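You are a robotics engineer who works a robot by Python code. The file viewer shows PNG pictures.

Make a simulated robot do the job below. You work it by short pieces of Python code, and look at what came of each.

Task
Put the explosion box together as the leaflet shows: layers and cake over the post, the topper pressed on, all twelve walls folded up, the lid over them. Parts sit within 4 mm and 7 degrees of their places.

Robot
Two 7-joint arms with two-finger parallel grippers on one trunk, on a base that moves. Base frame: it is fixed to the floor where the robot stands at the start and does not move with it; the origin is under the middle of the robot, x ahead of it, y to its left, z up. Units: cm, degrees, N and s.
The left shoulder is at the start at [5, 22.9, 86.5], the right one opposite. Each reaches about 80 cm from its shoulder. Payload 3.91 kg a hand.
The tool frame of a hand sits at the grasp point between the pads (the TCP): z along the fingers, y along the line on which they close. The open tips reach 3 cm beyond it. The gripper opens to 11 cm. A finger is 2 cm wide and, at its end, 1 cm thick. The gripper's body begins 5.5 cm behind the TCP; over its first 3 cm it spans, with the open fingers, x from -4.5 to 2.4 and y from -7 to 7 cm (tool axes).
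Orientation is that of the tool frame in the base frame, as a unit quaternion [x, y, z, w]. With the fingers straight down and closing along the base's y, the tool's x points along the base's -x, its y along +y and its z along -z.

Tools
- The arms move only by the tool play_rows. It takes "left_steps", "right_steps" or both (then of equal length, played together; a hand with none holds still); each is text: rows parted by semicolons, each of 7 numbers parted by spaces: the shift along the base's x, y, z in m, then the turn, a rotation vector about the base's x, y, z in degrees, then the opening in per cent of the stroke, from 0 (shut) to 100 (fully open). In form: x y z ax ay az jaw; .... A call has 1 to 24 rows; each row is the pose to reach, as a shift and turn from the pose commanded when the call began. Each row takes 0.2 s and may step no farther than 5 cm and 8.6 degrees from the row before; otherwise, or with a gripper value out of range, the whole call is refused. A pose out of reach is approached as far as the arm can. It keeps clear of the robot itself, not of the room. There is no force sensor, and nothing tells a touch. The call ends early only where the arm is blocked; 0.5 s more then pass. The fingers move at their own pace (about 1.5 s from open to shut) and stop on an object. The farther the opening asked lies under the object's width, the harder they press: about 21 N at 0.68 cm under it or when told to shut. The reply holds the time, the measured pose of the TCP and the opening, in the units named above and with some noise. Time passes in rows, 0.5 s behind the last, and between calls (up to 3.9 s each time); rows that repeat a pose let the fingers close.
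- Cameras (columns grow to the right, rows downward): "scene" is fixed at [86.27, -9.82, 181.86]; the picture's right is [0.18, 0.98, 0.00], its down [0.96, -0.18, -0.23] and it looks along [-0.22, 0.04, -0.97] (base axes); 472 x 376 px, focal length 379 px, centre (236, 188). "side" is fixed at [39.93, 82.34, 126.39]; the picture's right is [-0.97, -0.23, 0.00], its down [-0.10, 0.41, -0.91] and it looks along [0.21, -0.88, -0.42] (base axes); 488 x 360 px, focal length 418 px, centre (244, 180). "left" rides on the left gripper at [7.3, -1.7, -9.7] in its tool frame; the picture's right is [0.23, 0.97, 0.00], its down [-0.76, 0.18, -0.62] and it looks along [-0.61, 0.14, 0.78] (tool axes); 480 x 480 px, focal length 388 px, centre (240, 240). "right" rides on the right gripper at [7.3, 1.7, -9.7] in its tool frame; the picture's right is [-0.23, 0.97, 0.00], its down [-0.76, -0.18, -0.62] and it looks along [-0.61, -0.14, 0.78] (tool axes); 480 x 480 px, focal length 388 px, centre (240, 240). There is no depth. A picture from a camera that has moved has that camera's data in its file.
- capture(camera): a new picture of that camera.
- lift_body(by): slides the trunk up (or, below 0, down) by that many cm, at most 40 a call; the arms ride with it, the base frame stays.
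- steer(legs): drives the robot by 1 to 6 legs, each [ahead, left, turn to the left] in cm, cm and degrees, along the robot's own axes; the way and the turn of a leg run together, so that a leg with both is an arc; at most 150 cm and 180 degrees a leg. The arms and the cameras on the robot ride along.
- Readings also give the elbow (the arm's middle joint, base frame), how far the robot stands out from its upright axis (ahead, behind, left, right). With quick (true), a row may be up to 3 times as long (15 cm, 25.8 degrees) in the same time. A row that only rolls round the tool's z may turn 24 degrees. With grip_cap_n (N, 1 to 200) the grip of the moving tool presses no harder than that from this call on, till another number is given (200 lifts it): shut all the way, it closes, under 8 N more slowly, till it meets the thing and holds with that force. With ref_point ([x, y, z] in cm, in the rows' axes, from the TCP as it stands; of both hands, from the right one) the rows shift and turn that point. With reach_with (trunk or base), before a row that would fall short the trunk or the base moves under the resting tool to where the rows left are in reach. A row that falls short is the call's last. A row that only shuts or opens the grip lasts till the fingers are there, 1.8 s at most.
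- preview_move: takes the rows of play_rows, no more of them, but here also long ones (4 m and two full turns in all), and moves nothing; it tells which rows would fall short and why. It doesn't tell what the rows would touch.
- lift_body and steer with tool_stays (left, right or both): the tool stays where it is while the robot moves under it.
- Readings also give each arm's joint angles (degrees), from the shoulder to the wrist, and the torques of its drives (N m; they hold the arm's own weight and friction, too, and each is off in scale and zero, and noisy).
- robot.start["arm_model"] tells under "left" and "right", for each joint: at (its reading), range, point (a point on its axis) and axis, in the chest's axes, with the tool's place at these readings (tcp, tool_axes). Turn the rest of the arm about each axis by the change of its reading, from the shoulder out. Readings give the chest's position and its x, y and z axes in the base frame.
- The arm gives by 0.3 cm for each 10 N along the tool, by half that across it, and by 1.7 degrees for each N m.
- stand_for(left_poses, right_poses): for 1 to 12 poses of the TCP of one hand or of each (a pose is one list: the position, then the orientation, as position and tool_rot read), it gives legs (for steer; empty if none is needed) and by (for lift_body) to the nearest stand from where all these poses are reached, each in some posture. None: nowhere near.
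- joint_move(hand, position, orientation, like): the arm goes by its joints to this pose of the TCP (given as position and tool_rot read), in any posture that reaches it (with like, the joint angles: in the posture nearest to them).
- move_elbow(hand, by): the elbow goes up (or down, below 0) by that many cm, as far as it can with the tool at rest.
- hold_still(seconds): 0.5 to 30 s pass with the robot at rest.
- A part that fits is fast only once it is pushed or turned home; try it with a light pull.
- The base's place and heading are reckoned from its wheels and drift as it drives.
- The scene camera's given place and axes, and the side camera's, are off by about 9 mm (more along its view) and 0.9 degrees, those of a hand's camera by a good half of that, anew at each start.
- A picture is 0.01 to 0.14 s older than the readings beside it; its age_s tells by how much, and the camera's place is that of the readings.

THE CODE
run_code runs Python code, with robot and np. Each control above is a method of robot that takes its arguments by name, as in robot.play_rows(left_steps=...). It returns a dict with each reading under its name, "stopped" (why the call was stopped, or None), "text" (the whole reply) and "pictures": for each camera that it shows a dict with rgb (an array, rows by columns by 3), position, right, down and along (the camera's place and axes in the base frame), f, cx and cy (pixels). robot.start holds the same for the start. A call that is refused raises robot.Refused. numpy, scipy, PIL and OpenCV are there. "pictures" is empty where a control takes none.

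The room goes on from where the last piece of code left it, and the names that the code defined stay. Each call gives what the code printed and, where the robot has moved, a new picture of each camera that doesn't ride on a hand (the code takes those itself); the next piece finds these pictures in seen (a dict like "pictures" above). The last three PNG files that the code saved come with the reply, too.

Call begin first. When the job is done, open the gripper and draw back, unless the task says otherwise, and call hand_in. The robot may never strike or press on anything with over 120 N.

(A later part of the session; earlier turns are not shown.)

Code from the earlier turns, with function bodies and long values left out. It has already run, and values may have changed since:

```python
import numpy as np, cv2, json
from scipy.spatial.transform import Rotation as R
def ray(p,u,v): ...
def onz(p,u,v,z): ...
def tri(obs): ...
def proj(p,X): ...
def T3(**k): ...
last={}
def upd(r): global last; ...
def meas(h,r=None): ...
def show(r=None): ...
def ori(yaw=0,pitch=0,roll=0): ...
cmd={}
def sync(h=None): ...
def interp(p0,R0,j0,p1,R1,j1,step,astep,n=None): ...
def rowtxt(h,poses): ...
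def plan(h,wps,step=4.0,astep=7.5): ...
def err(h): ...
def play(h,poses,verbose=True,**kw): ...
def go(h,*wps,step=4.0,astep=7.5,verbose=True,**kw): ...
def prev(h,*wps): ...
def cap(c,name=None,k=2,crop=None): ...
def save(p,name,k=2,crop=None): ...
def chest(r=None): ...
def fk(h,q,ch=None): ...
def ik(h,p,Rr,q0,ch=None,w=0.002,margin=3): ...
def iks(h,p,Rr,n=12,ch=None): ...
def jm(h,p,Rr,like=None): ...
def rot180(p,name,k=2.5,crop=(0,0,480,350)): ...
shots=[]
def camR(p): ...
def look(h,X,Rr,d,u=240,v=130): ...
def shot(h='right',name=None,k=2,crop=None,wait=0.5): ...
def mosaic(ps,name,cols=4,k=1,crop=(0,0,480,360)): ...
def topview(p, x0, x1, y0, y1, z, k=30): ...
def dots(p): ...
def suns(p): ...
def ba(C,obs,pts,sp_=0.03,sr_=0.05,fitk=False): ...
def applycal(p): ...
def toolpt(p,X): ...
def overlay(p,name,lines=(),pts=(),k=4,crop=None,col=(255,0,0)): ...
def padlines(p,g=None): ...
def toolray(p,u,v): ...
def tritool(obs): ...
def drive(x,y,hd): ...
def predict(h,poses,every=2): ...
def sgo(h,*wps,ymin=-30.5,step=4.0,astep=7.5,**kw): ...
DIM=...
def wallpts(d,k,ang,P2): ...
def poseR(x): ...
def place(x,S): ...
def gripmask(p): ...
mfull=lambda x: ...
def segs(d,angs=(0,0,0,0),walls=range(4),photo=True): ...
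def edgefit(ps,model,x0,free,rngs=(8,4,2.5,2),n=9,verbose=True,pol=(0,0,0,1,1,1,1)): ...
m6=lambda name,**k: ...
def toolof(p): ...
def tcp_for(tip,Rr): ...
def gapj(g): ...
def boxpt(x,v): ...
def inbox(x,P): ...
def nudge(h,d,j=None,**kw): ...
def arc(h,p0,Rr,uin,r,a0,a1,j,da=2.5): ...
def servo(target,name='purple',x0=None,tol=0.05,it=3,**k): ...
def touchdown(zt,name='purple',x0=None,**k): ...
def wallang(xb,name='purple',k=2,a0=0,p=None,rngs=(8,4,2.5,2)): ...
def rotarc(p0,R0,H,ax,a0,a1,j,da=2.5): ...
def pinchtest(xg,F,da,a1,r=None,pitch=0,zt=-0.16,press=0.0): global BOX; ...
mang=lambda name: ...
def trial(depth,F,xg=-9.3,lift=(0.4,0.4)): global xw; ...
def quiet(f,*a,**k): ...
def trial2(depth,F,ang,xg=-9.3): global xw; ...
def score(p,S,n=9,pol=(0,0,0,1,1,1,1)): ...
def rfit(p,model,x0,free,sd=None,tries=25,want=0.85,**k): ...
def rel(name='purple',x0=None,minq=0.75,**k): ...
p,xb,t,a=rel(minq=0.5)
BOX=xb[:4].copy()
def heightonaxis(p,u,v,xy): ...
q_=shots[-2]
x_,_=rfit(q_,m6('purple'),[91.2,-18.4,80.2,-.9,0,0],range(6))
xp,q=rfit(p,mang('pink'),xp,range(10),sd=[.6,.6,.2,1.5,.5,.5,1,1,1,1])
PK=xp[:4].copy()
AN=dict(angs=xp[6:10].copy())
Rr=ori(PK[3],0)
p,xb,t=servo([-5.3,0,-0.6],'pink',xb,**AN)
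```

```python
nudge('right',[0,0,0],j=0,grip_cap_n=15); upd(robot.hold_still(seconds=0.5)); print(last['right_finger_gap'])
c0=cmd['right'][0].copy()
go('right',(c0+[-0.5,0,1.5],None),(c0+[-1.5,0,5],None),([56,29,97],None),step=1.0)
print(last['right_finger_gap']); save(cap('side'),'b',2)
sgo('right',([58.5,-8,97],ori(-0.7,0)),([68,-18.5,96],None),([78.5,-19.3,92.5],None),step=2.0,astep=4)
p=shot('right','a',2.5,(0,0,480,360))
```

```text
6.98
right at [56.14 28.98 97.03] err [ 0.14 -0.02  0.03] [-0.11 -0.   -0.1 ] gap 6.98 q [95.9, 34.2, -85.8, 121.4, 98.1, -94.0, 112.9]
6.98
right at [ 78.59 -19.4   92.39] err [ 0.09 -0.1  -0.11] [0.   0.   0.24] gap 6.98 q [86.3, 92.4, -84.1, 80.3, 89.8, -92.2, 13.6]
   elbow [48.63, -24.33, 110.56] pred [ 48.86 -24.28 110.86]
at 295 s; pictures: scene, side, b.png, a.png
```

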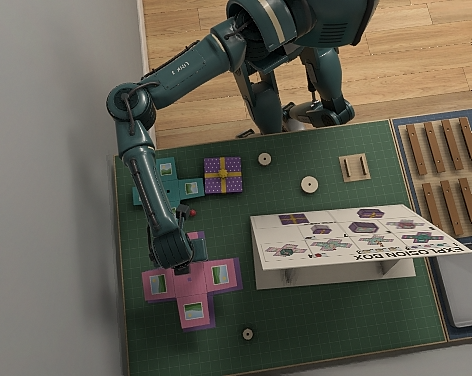

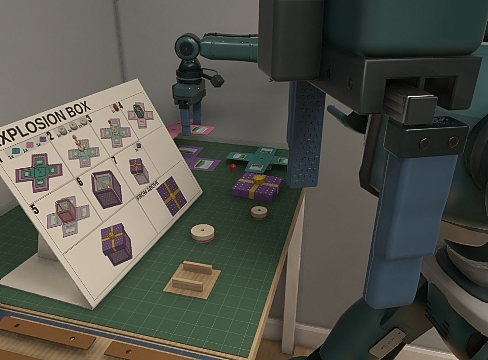

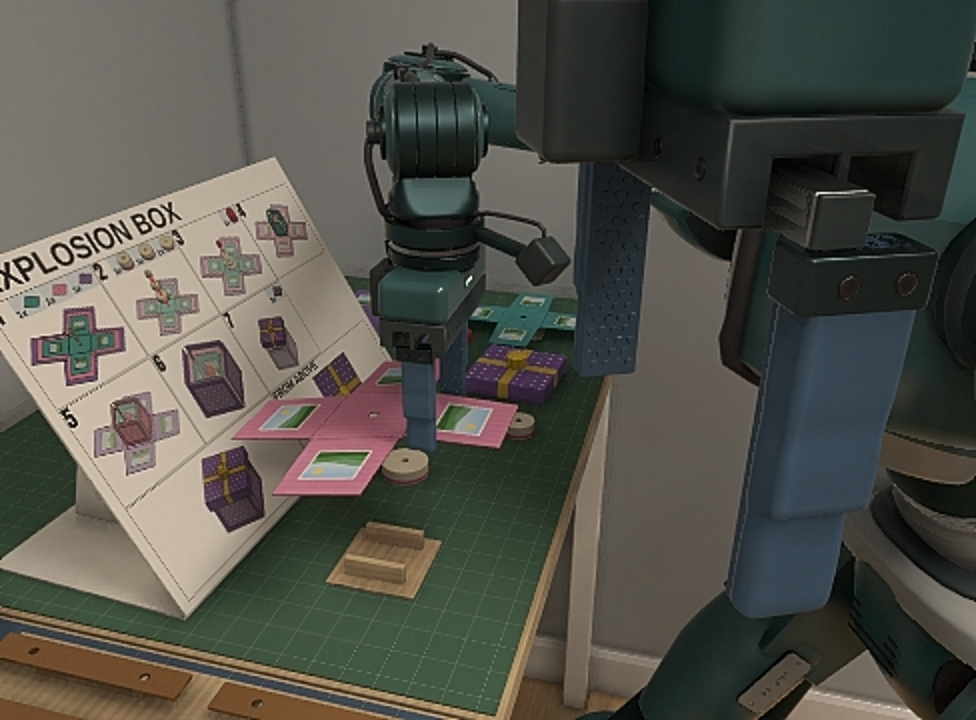

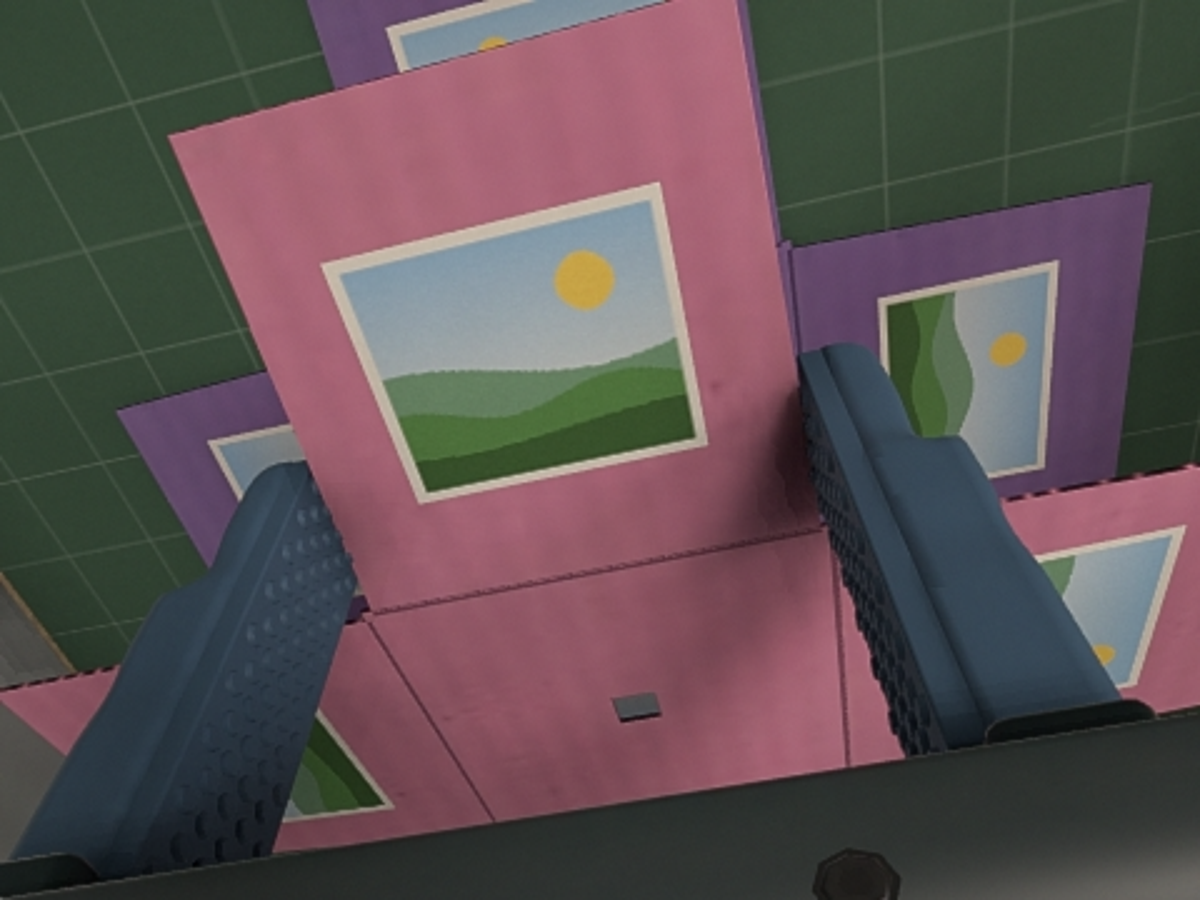

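```python
_gm=gripmask if not hasattr(gripmask,'x') else _gm
def gripmask(p):
    m=_gm(p)
    return m*p['xmask'] if p.get('xmask') is not None else m
gripmask.x=1
def silmask(p,name,x,dil=5):
    d=DIM[name]; a,L,w0,w1=d[:4]; m=np.zeros(p['rgb'].shape[:2],np.uint8)
    polys=[np.array([[a,a,0],[a,-a,0],[-a,-a,0],[-a,a,0]])]+[wallpts(d,k,x[6+k],[[a,w0],[a+L,w1],[a+L,-w1],[a,-w0]]) for k in range(4)]
    for P_ in polys:
        for dz in (0,-0.17): cv2.fillConvexPoly(m,np.round(proj(p,place(x[:6],P_+[0,0,dz]))).astype(np.int32),1)
    return 1-cv2.dilate(m,np.ones((dil*2+1,dil*2+1),np.uint8))
def holesegs(h=0.4): return np.array([[[h,h,0],[h,-h,0]],[[h,-h,0],[-h,-h,0]],[[-h,-h,0],[-h,h,0]],[[-h,h,0],[h,h,0]]])
def held(name,p,x0):
    x,q=rfit(p,mang(name),x0,[0,1,2,3,4,5,7,8,9],sd=[.2,.2,.2,1,3,1,1,1,3,1]); return x,q
def under(p,name,xh,low='purple',x0=None,free=(0,1,2,3),extra=()):
    pp=dict(p); pp['xmask']=silmask(p,name,xh,3)
    for nm,xx in extra: pp['xmask']=pp['xmask']*silmask(p,nm,xx,3)
    x0=np.r_[BOX,0,0] if x0 is None else x0
    return rfit(pp,m6(low),x0,free,sd=[.25,.25,.1,.5,0,0])
tp,Rt=toolof(p)
xh,q=held('pink',p,np.r_[tp+[5.25,0,0],-0.7,9,0,-2,-2,-11,-2]); print(xh,q)
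xb,q=under(p,'pink',xh); print(xb,q)
print('hole rel post top',xh[:3]-boxpt(xb[:4],[0,0,5.05]))
overlay(p,'a',list(mang('pink')(xh))+list(m6('purple')(xb))+list(place(xh[:6],holesegs())),k=2.5,crop=(0,0,480,360));
```

```text
[ 84.11 -19.37  89.59  -0.26   9.81   0.62  -2.    -2.84 -10.45  -1.58] 0.9420289855072463
[ 84.12 -19.2   80.3   -0.71   0.     0.  ] 1.0
hole rel post top [-0.01 -0.17  4.24]
at 295 s; pictures: a.png
```

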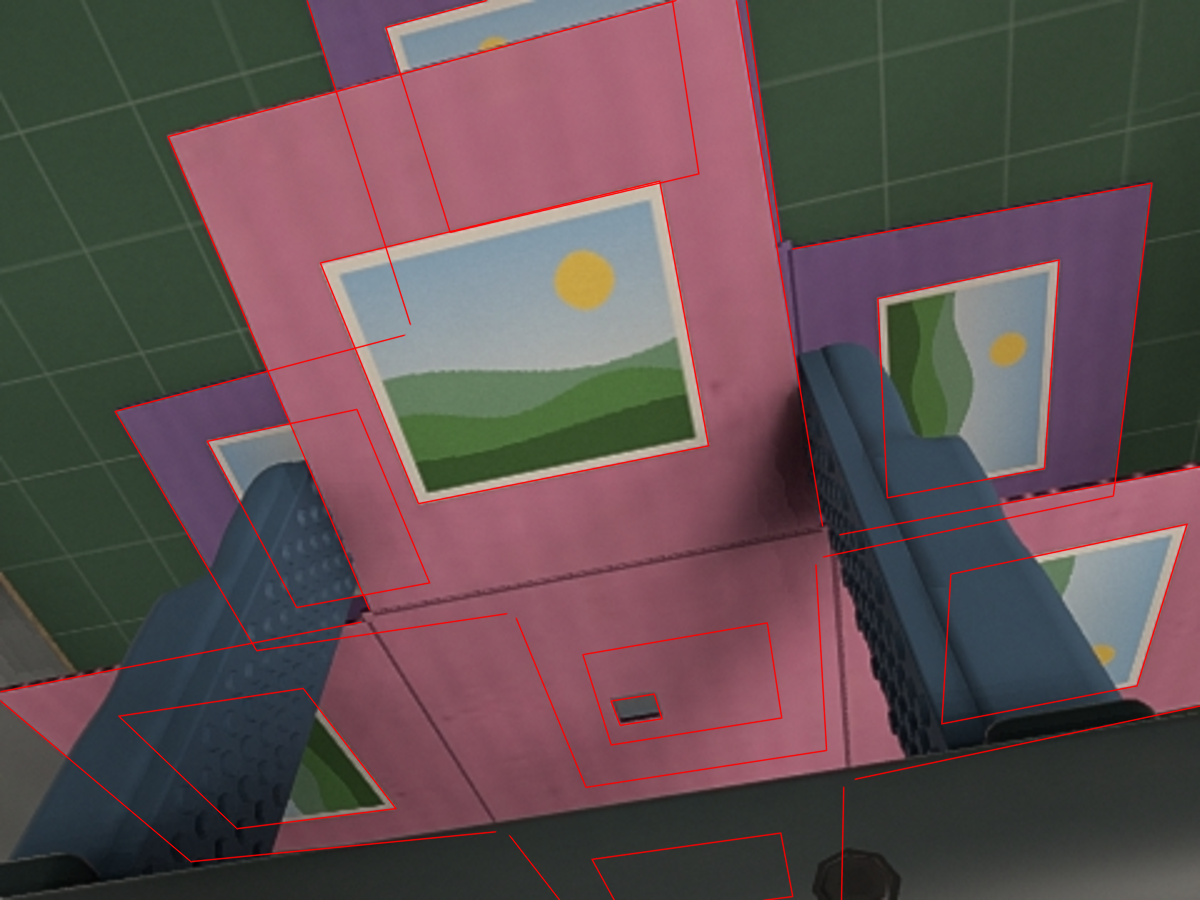

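```python
def align(name,xh,zt,tol=0.04,it=5,lowmask=(),low='purple',x0=None):
    xb=x0
    for i in range(it):
        p=shot('right',wait=0.5); xh,q1=held(name,p,xh); xb,q2=under(p,name,xh,low,xb,extra=lowmask)
        d=boxpt(xb[:4],[0,0,zt])-xh[:3]; dy=xb[3]-xh[3]; print('  d',d,'dyaw %.2f'%dy,'q %.2f %.2f'%(q1,q2))
        assert q1>0.7 and q2>0.7
        if np.abs(d[:2]).max()<tol and abs(d[2])<0.15 and abs(dy)<0.6: break
        Q=R.from_euler('z',dy if abs(dy)>0.4 else 0,degrees=True); c,Rc=cmd['right']
        go('right',(xh[:3]+Q.apply(c-xh[:3])+d,Q*Rc),step=1.5,verbose=False); xh=xh.copy(); xh[:3]+=d; xh[3]+=dy if abs(dy)>0.4 else 0
    return p,xh,xb
p,xh,xb=align('pink',xh,5.05+0.7)
save(p,'a',2.5,(0,0,480,360))
go('right',(cmd['right'][0]+[0,0,-1.2],None),step=0.3)
p=shot('right','b',2.5,(0,0,480,360))
```

```text
d [ 0.02  0.18 -3.54] dyaw -0.43 q 0.94 1.00
  d [ 0.13  0.01 -0.04] dyaw 0.10 q 0.93 1.00
  d [-0.13  0.06  0.01] dyaw 0.07 q 0.93 1.00
  d [-0.05 -0.06  0.02] dyaw 0.07 q 0.93 1.00
  d [-0.05 -0.06  0.02] dyaw 0.07 q 0.93 1.00
right at [ 78.73 -19.16  87.71] err [ 0.31 -0.03 -0.06] [0.  0.  0.1] gap 6.98 q [81.1, 92.1, -88.0, 80.4, 91.5, -83.2, 14.5]
at 302 s; pictures: scene, side, a.png, b.png
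```

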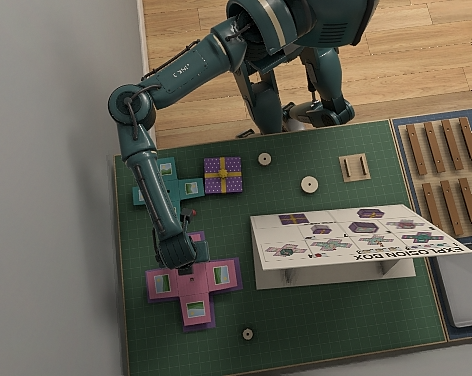

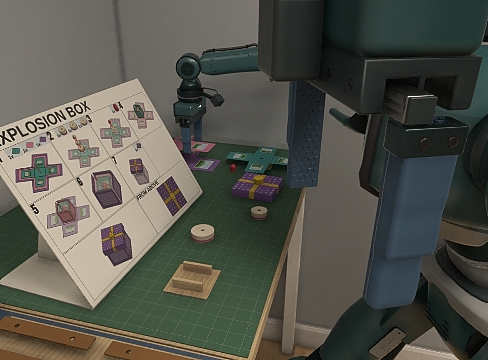

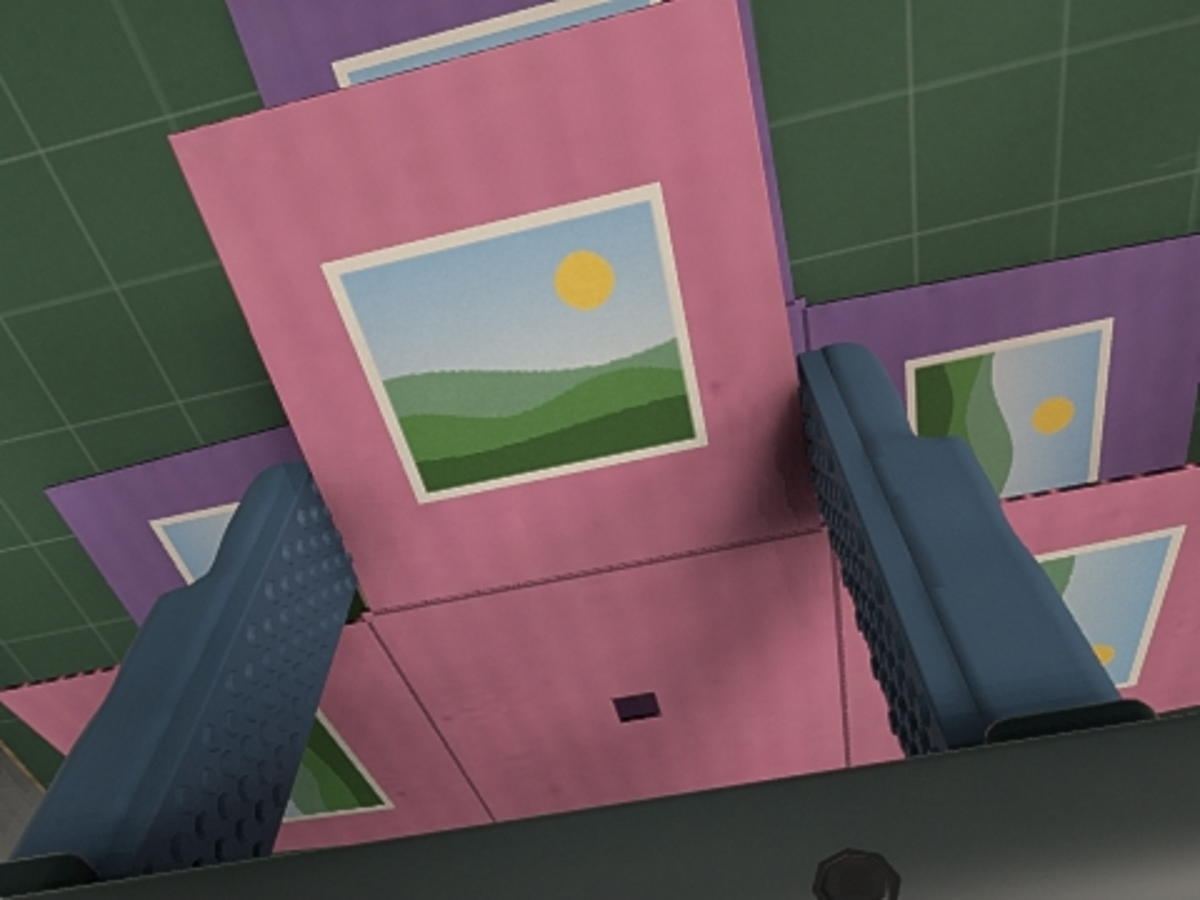

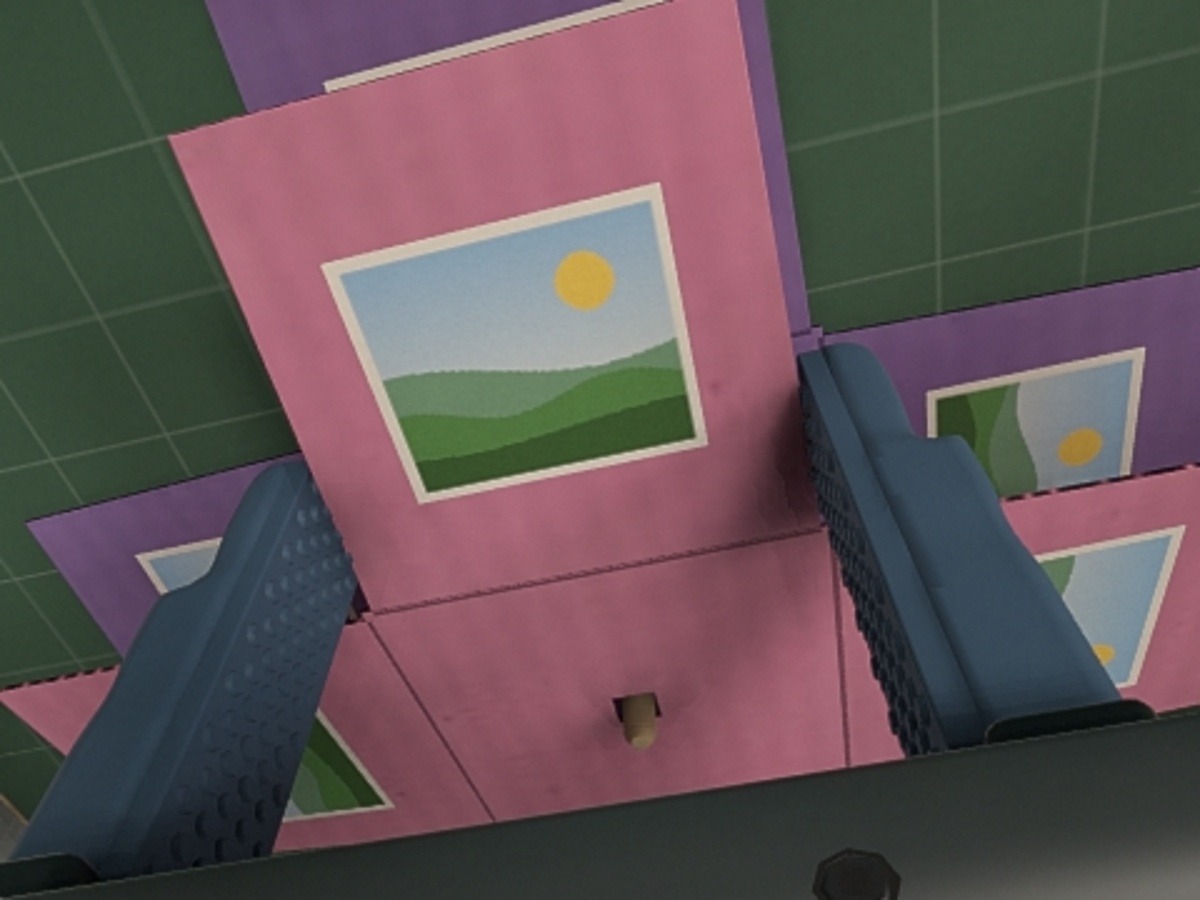

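```python
c=cmd['right'][0]; go('right',([c[0]+0.1,c[1],83.5],None),step=0.5)
p=shot('right','a',2,(0,0,480,360))
nudge('right',[0,0,0],j=gapj(8.2),grip_cap_n=200); nudge('right',[0,0,3]); sgo('right',([78,-18.5,96],ori(0,0),100))
p=shot('right','b',2.5,(0,0,480,360))
xp,q=rfit(p,mang('pink'),np.r_[BOX[:2],80.45,BOX[3],0,0,0,0,0,0],range(10),sd=[.2,.2,.2,1.5,.5,.5,1,1,1,1]); print(xp,q)
xb,q=under(p,'pink',xp); print(xb,q)
```

```text
right at [ 78.71 -19.24  83.39] err [ 0.19 -0.11 -0.11] [0.  0.  0.1] gap 6.98 q [76.5, 90.5, -91.2, 78.8, 93.0, -75.5, 14.1]
right at [ 78.25 -18.6   96.16] err [ 0.25 -0.1   0.16] [ 0.11 -0.11 -0.11] gap 10.98 q [85.1, 92.4, -76.3, 82.1, 89.0, -98.5, 14.8]
   elbow [49.1, -24.33, 110.57] pred [ 48.81 -24.28 110.68]
[ 84.19 -19.25  80.44  -0.74   1.3    0.2    1.61   0.13  -3.31   0.25] 1.0
[ 84.18 -19.21  80.35  -0.73   0.     0.  ] 1.0
at 308 s; pictures: scene, side, a.png, b.png
```

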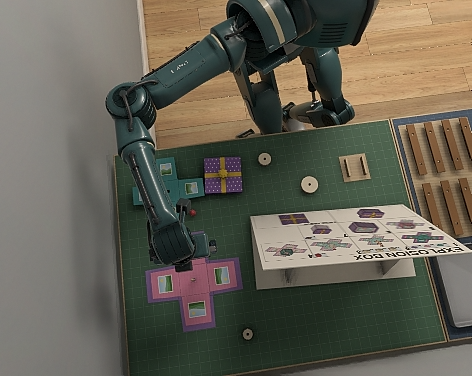

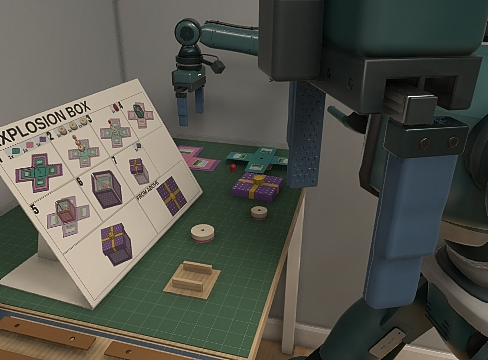

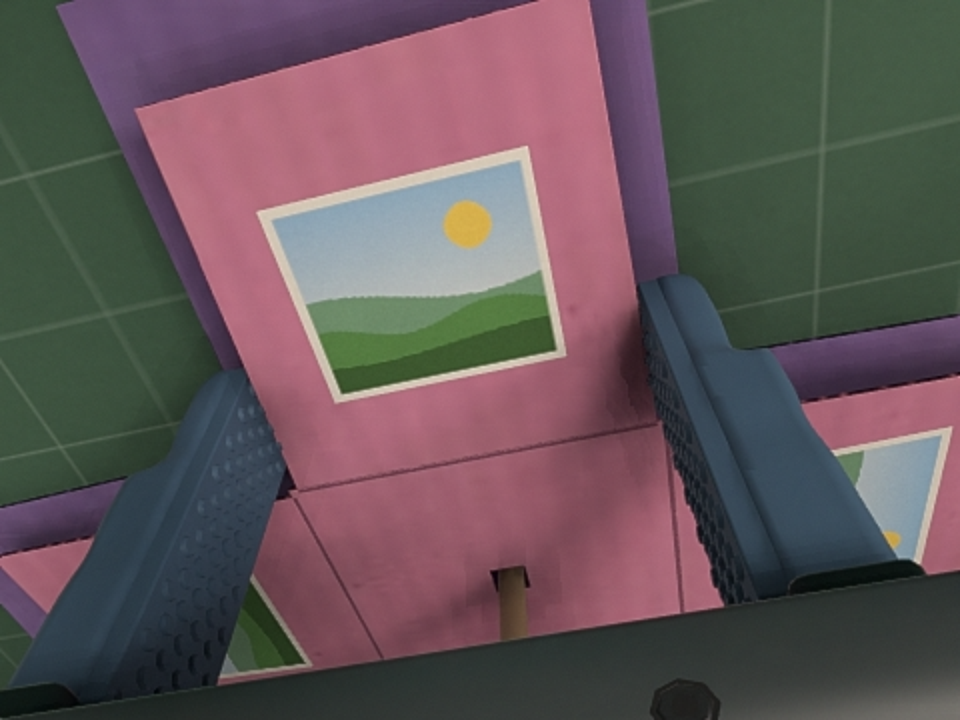

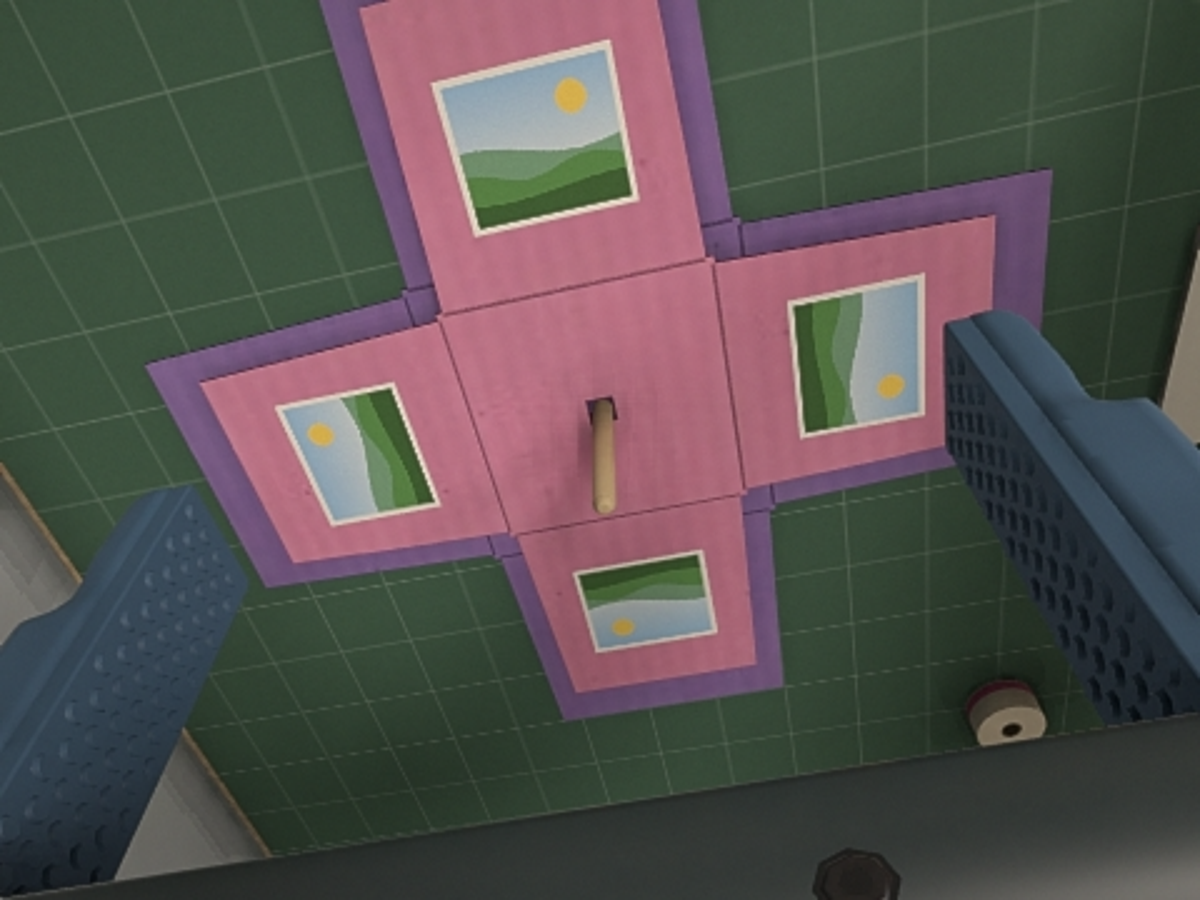

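```python
BOX=np.r_[xb[:2],80.25,xb[3]]
drive(0,21,25)
sgo('right',([55,-22,94],ori(-1,0)))
p=shot('right','a',2.5,(0,0,480,360))
xt,q=rfit(p,mang('teal'),np.r_[59.6,-23,82.25,-1.2,0,0,-2,-2,-2,-2],[0,1,2,3,6,7,8,9],sd=[.6,.6,.2,1.5,.5,.5,1,1,1,1]); print(xt,q)
m7=lambda x: place(np.r_[x[:4],0,0],segs(x[5:],angs=[x[4]]*4))
x=edgefit([p],m7,np.r_[xt[:2],82.25,xt[3],-1.5,DIM['teal']],[0,1,3,4,6,7,8,9,10,11],rngs=(4,2.5,2))
```

```text
base [0.02, 21.27, 25.4] dt 1.9 R [57.5, -19.46, 96.18] elbow [28.26, -25.33, 110.82] L [18.08, 60.56, 116.11] [39.3, 29.5, 55.8, 68.1]
right at [ 54.95 -22.17  94.  ] err [-0.05 -0.17  0.  ] [-0.   -0.11  0.43] gap 10.98 q [82.4, 98.4, -78.7, 85.3, 90.7, -93.9, 13.1]
   elbow [25.54, -26.65, 111.2] pred [ 25.35 -26.48 110.82]
[ 59.82 -22.65  82.22  -0.68   0.     0.    -0.72  -1.12  -0.48  -1.16] 0.9742489270386266
fit [ 59.8  -22.65  82.25  -0.68  -0.69   2.95   6.62   2.79   2.5    4.66   7.89   1.53] n 245 med 0.08 in 1.0
at 311 s; pictures: scene, side, a.png
```

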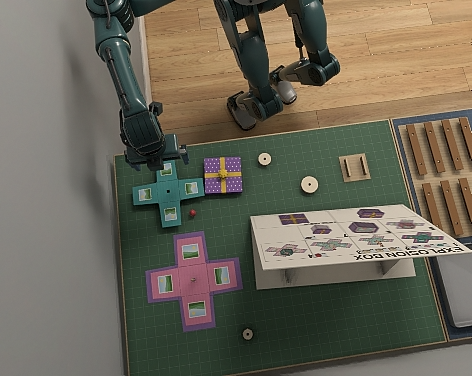

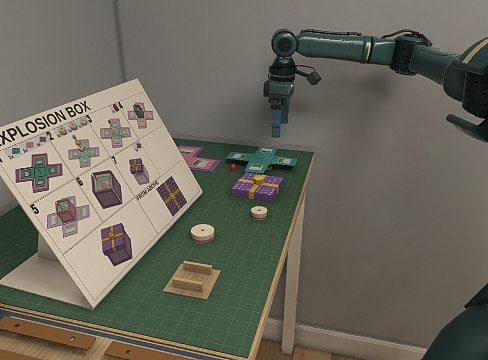

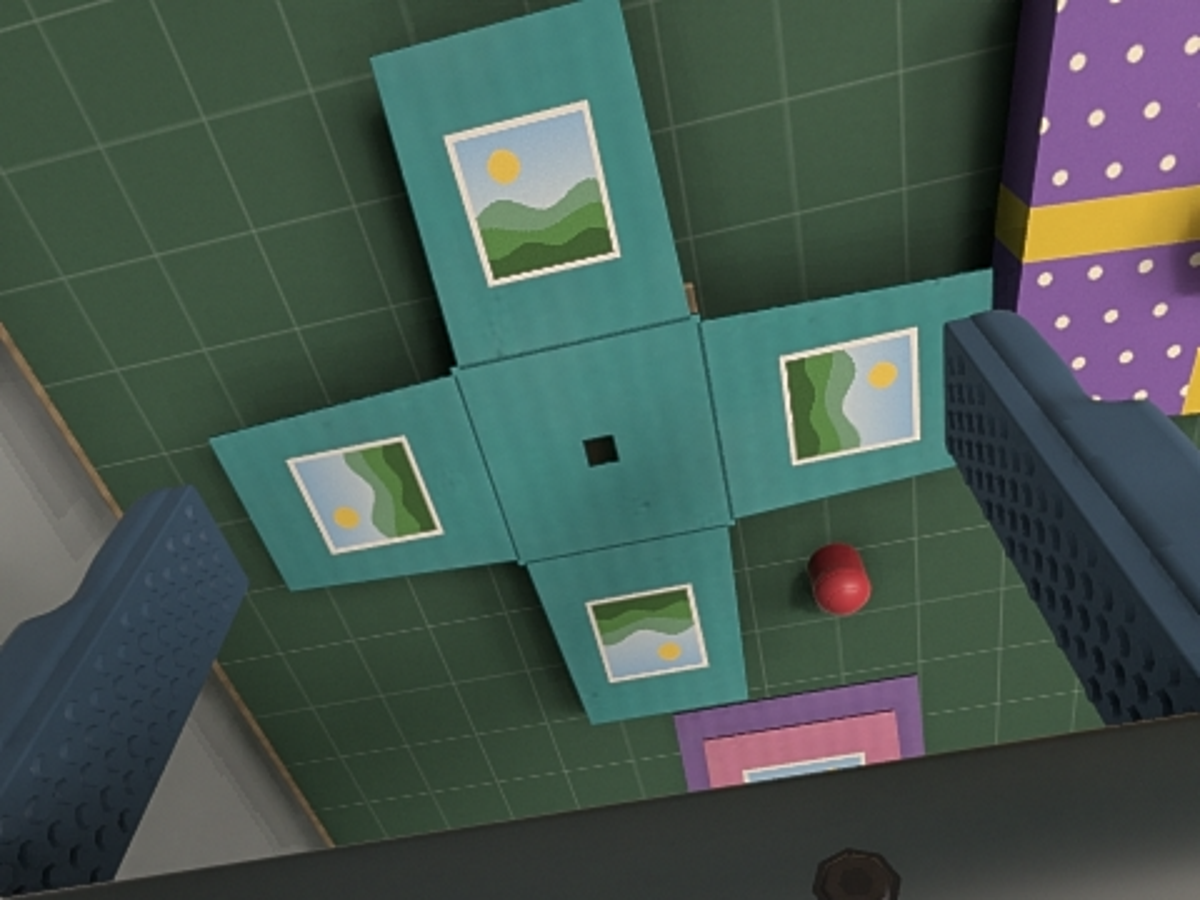

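```python
DIM['teal']=x[5:].copy(); TL=x[:4].copy(); AN=dict(angs=[-0.8]*4); Rr=ori(TL[3],0)
sgo('right',(tcp_for(boxpt(TL,[-4.5,0,2]),Rr),Rr,gapj(6.8)))
p,xb,t=servo([-4.5,0,1.0],'teal',np.r_[TL,0,0],**AN)
nudge('right',[0,0,-1.0]); p,xb,t=servo([-4.5,0,-0.6],'teal',xb,**AN)
nudge('right',[0,0,0],j=0,grip_cap_n=15); upd(robot.hold_still(seconds=0.5)); print(last['right_finger_gap'])
c0=cmd['right'][0].copy()
go('right',(c0+[0,0,5],None),(c0+[2,2,10],None),step=1.0)
p=shot('right','a',2,(0,0,480,360))
```

```text
right at [ 55.14 -22.71  87.15] err [-0.16 -0.12 -0.1 ] [-0.   -0.11  0.1 ] gap 6.78 q [76.5, 97.7, -86.1, 83.5, 92.8, -80.8, 11.6]
   elbow [25.48, -26.47, 110.98] pred [ 25.8  -26.29 110.7 ]
servo [-4.47 -0.03  1.02] [-0.15 -0.2  -0.03] [ 59.87 -22.65  82.23  -0.75   0.14  -0.02]
servo [-4.48 -0.05 -0.57] [ 0.07 -0.19  0.06] [ 59.92 -22.59  82.24  -0.8    0.17  -0.19]
5.4
right at [ 57.5 -20.7  94.5] err [ 0.13 -0.14 -0.15] [-0.   -0.11  0.1 ] gap 5.4 q [80.0, 93.3, -74.6, 81.0, 89.6, -95.5, 13.8]
at 319 s; pictures: scene, side, a.png
```

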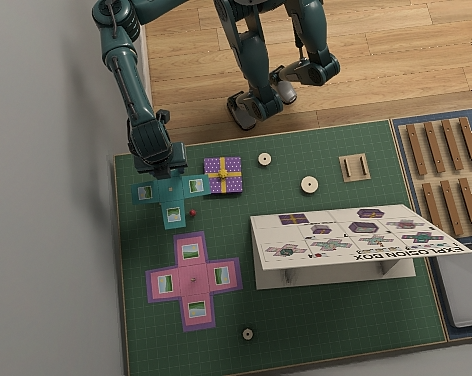

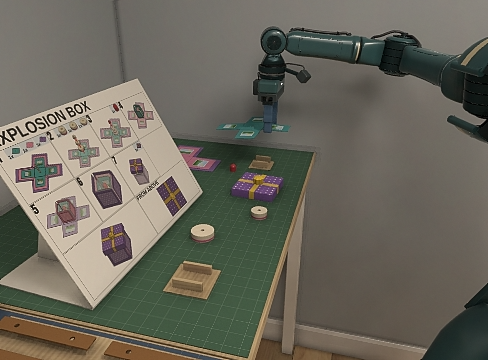

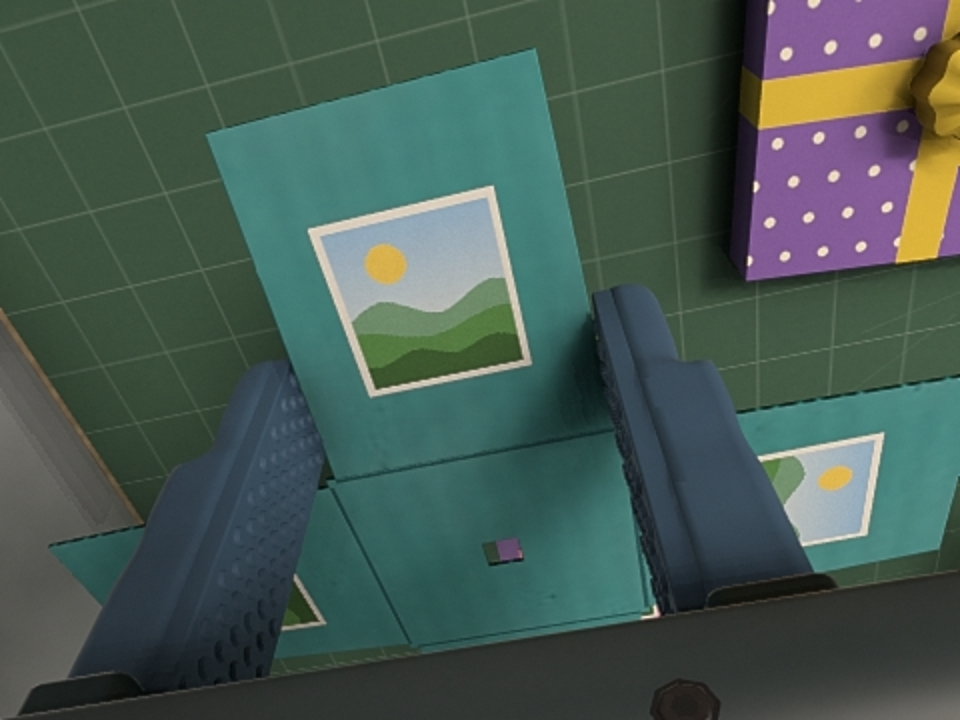

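```python
drive(21.3,22,25)
sgo('right',([79.5,-19.3,92],ori(-0.7,0)),step=2)
p=shot('right'); tp,Rt=toolof(p)
xh,q=held('teal',p,np.r_[tp+[4.45,0,0.2],-0.7,6,0,-1,-1,-7,-1]); print(xh,q)
xb,q=under(p,'teal',xh,'purple',None,extra=[('pink',xp)]); print(xb,q)
xk,q=under(p,'teal',xh,'pink',np.r_[xp[:4],0,0]); print(xk,q)
overlay(p,'a',list(mang('teal')(xh))+list(m6('pink')(xk))+list(place(xh[:6],holesegs())),k=2.5,crop=(0,0,480,360));
```

```text
base [22.02, 22.36, 25.4] dt 1.5 R [79.48, -19.52, 94.46] elbow [50.01, -24.29, 111.01] L [40.23, 61.68, 116.01] [38.9, 29.5, 55.7, 68.4]
right at [ 79.48 -19.44  92.11] err [-0.02 -0.14  0.11] [-0.11  0.   -0.1 ] gap 5.4 q [77.5, 93.7, -76.9, 81.7, 90.6, -90.7, 14.2]
   elbow [49.8, -24.38, 110.9] pred [ 49.87 -24.42 110.66]
[ 84.02 -19.53  89.54  -0.62   4.19   0.5   -1.    -2.    -5.35  -0.55] 0.9142857142857143
[ 84.3  -19.1   80.31  -0.64   0.     0.  ] 1.0
[ 84.31 -19.13  80.45  -0.72   0.     0.  ] 0.9358974358974359
at 322 s; pictures: scene, side, a.png
```

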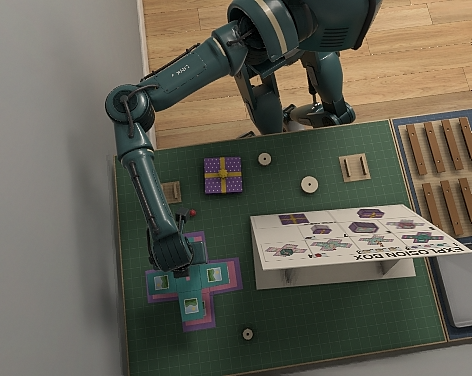

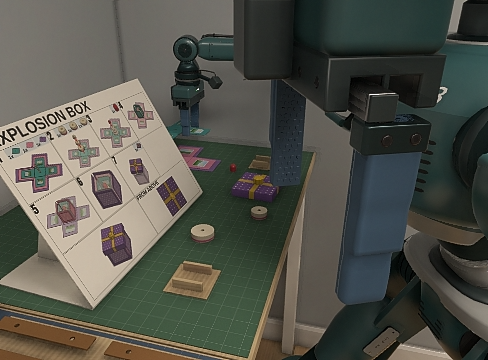

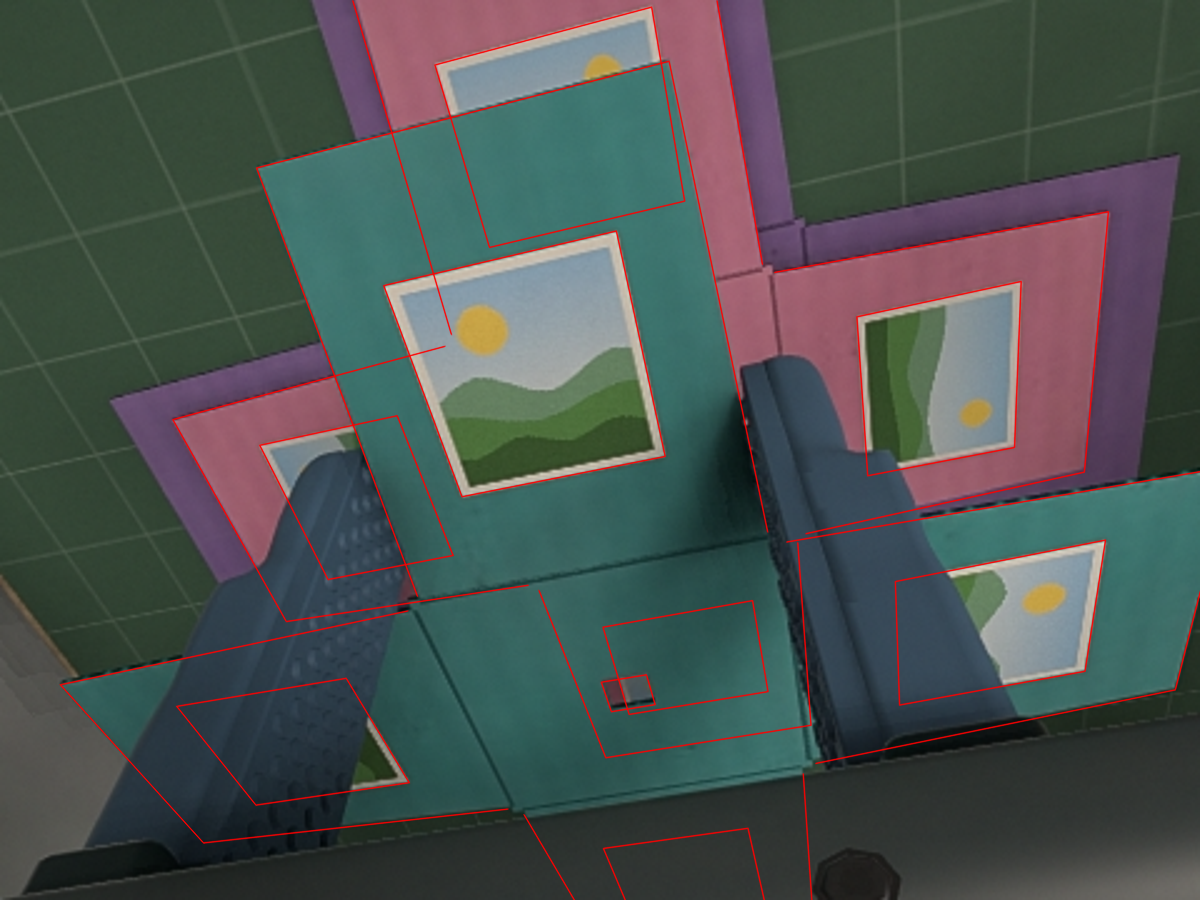

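```python
xpm=np.r_[xk[:4],0,0,0,0,0,0]
p,xh,xb=align('teal',xh,5.05+0.7,tol=0.06,lowmask=[('pink',xpm)],x0=xb)
go('right',(cmd['right'][0]+[0,0,-1.2],None),step=0.3)
p=shot('right','b',2.5,(0,0,480,360))
```

```text
d [ 0.28  0.42 -3.49] dyaw -0.03 q 0.91 1.00
  d [ 0.01 -0.01 -0.02] dyaw -0.06 q 0.85 1.00
right at [ 79.81 -19.01  87.47] err [ 0.03 -0.13  0.16] [-0.11  0.   -0.1 ] gap 5.4 q [73.0, 92.3, -80.7, 81.0, 91.8, -82.5, 14.6]
at 326 s; pictures: scene, side, b.png
```

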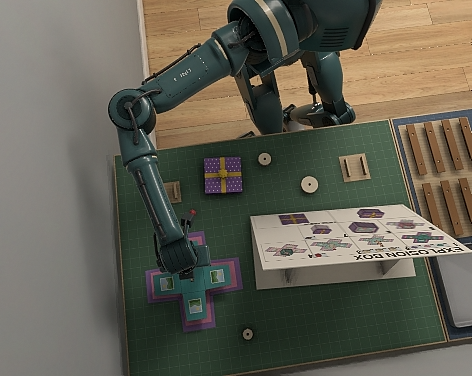

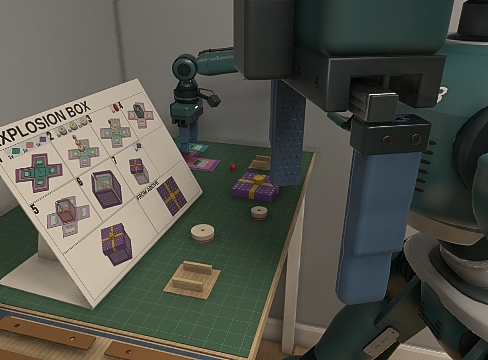

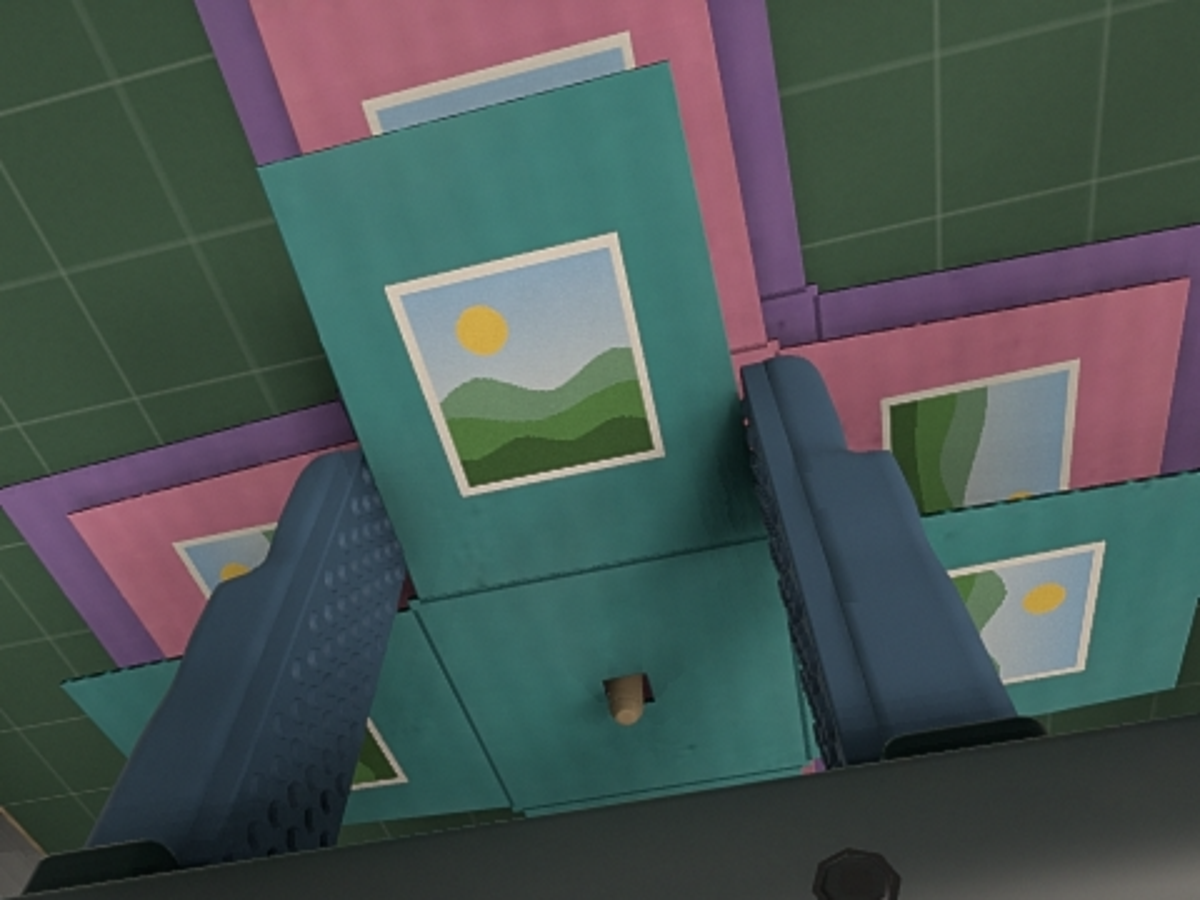

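```python
c=cmd['right'][0]; go('right',([c[0],c[1],83.65],None),step=0.5)
nudge('right',[0,0,0],j=gapj(6.6),grip_cap_n=200); nudge('right',[0,0,3]); sgo('right',([78,-18.5,96],ori(0,0),100))
p=shot('right','b',2.5,(0,0,480,360))
xt,q=rfit(p,mang('teal'),np.r_[xb[:2],80.6,xb[3],0,0,0,0,0,0],range(10),sd=[.2,.2,.2,1.5,.5,.5,1,1,1,1]); print(xt,q)
xk,q=under(p,'teal',xt,'pink',np.r_[xk[:4],0,0]); print(xk,q)
xb,q=under(p,'pink',np.r_[xk,0,0,0,0]); print(xb,q); BOX=np.r_[xb[:2],80.25,xb[3]]
sgo('right',([68,-2,100],ori(0,0)),([60,10,97],ori(5,0)))
pa=shot('right','a',2.5,(0,0,480,360))
```

```text
right at [ 79.87 -18.99  83.74] err [ 0.09 -0.11  0.09] [ 0.   -0.    0.01] gap 5.4 q [69.2, 90.9, -83.5, 79.6, 92.9, -76.0, 14.3]
right at [ 78.04 -18.51  96.05] err [ 0.04 -0.01  0.05] [-0.11 -0.11 -0.11] gap 10.98 q [76.8, 95.5, -69.6, 86.2, 90.6, -97.2, 16.4]
   elbow [48.89, -24.77, 111.17] pred [ 48.83 -24.72 111.21]
[ 84.48 -18.98  80.52  -0.5   -0.02   0.39  -0.16  -0.68  -0.18   0.49] 0.9465020576131687
[ 84.47 -19.09  80.28  -0.67   0.     0.  ] 0.9560439560439561
[ 84.43 -19.05  80.28  -0.62   0.     0.  ] 1.0
right at [59.81  9.84 97.08] err [-0.19 -0.16  0.08] [ 0.01 -0.34 -0.07] gap 10.98 q [81.4, 76.9, -66.8, 140.1, 99.8, -100.9, 83.8]
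   elbow [57.09, -19.66, 110.1] pred [ 57.32 -19.28 109.73]
at 333 s; pictures: scene, side, b.png, a.png
```

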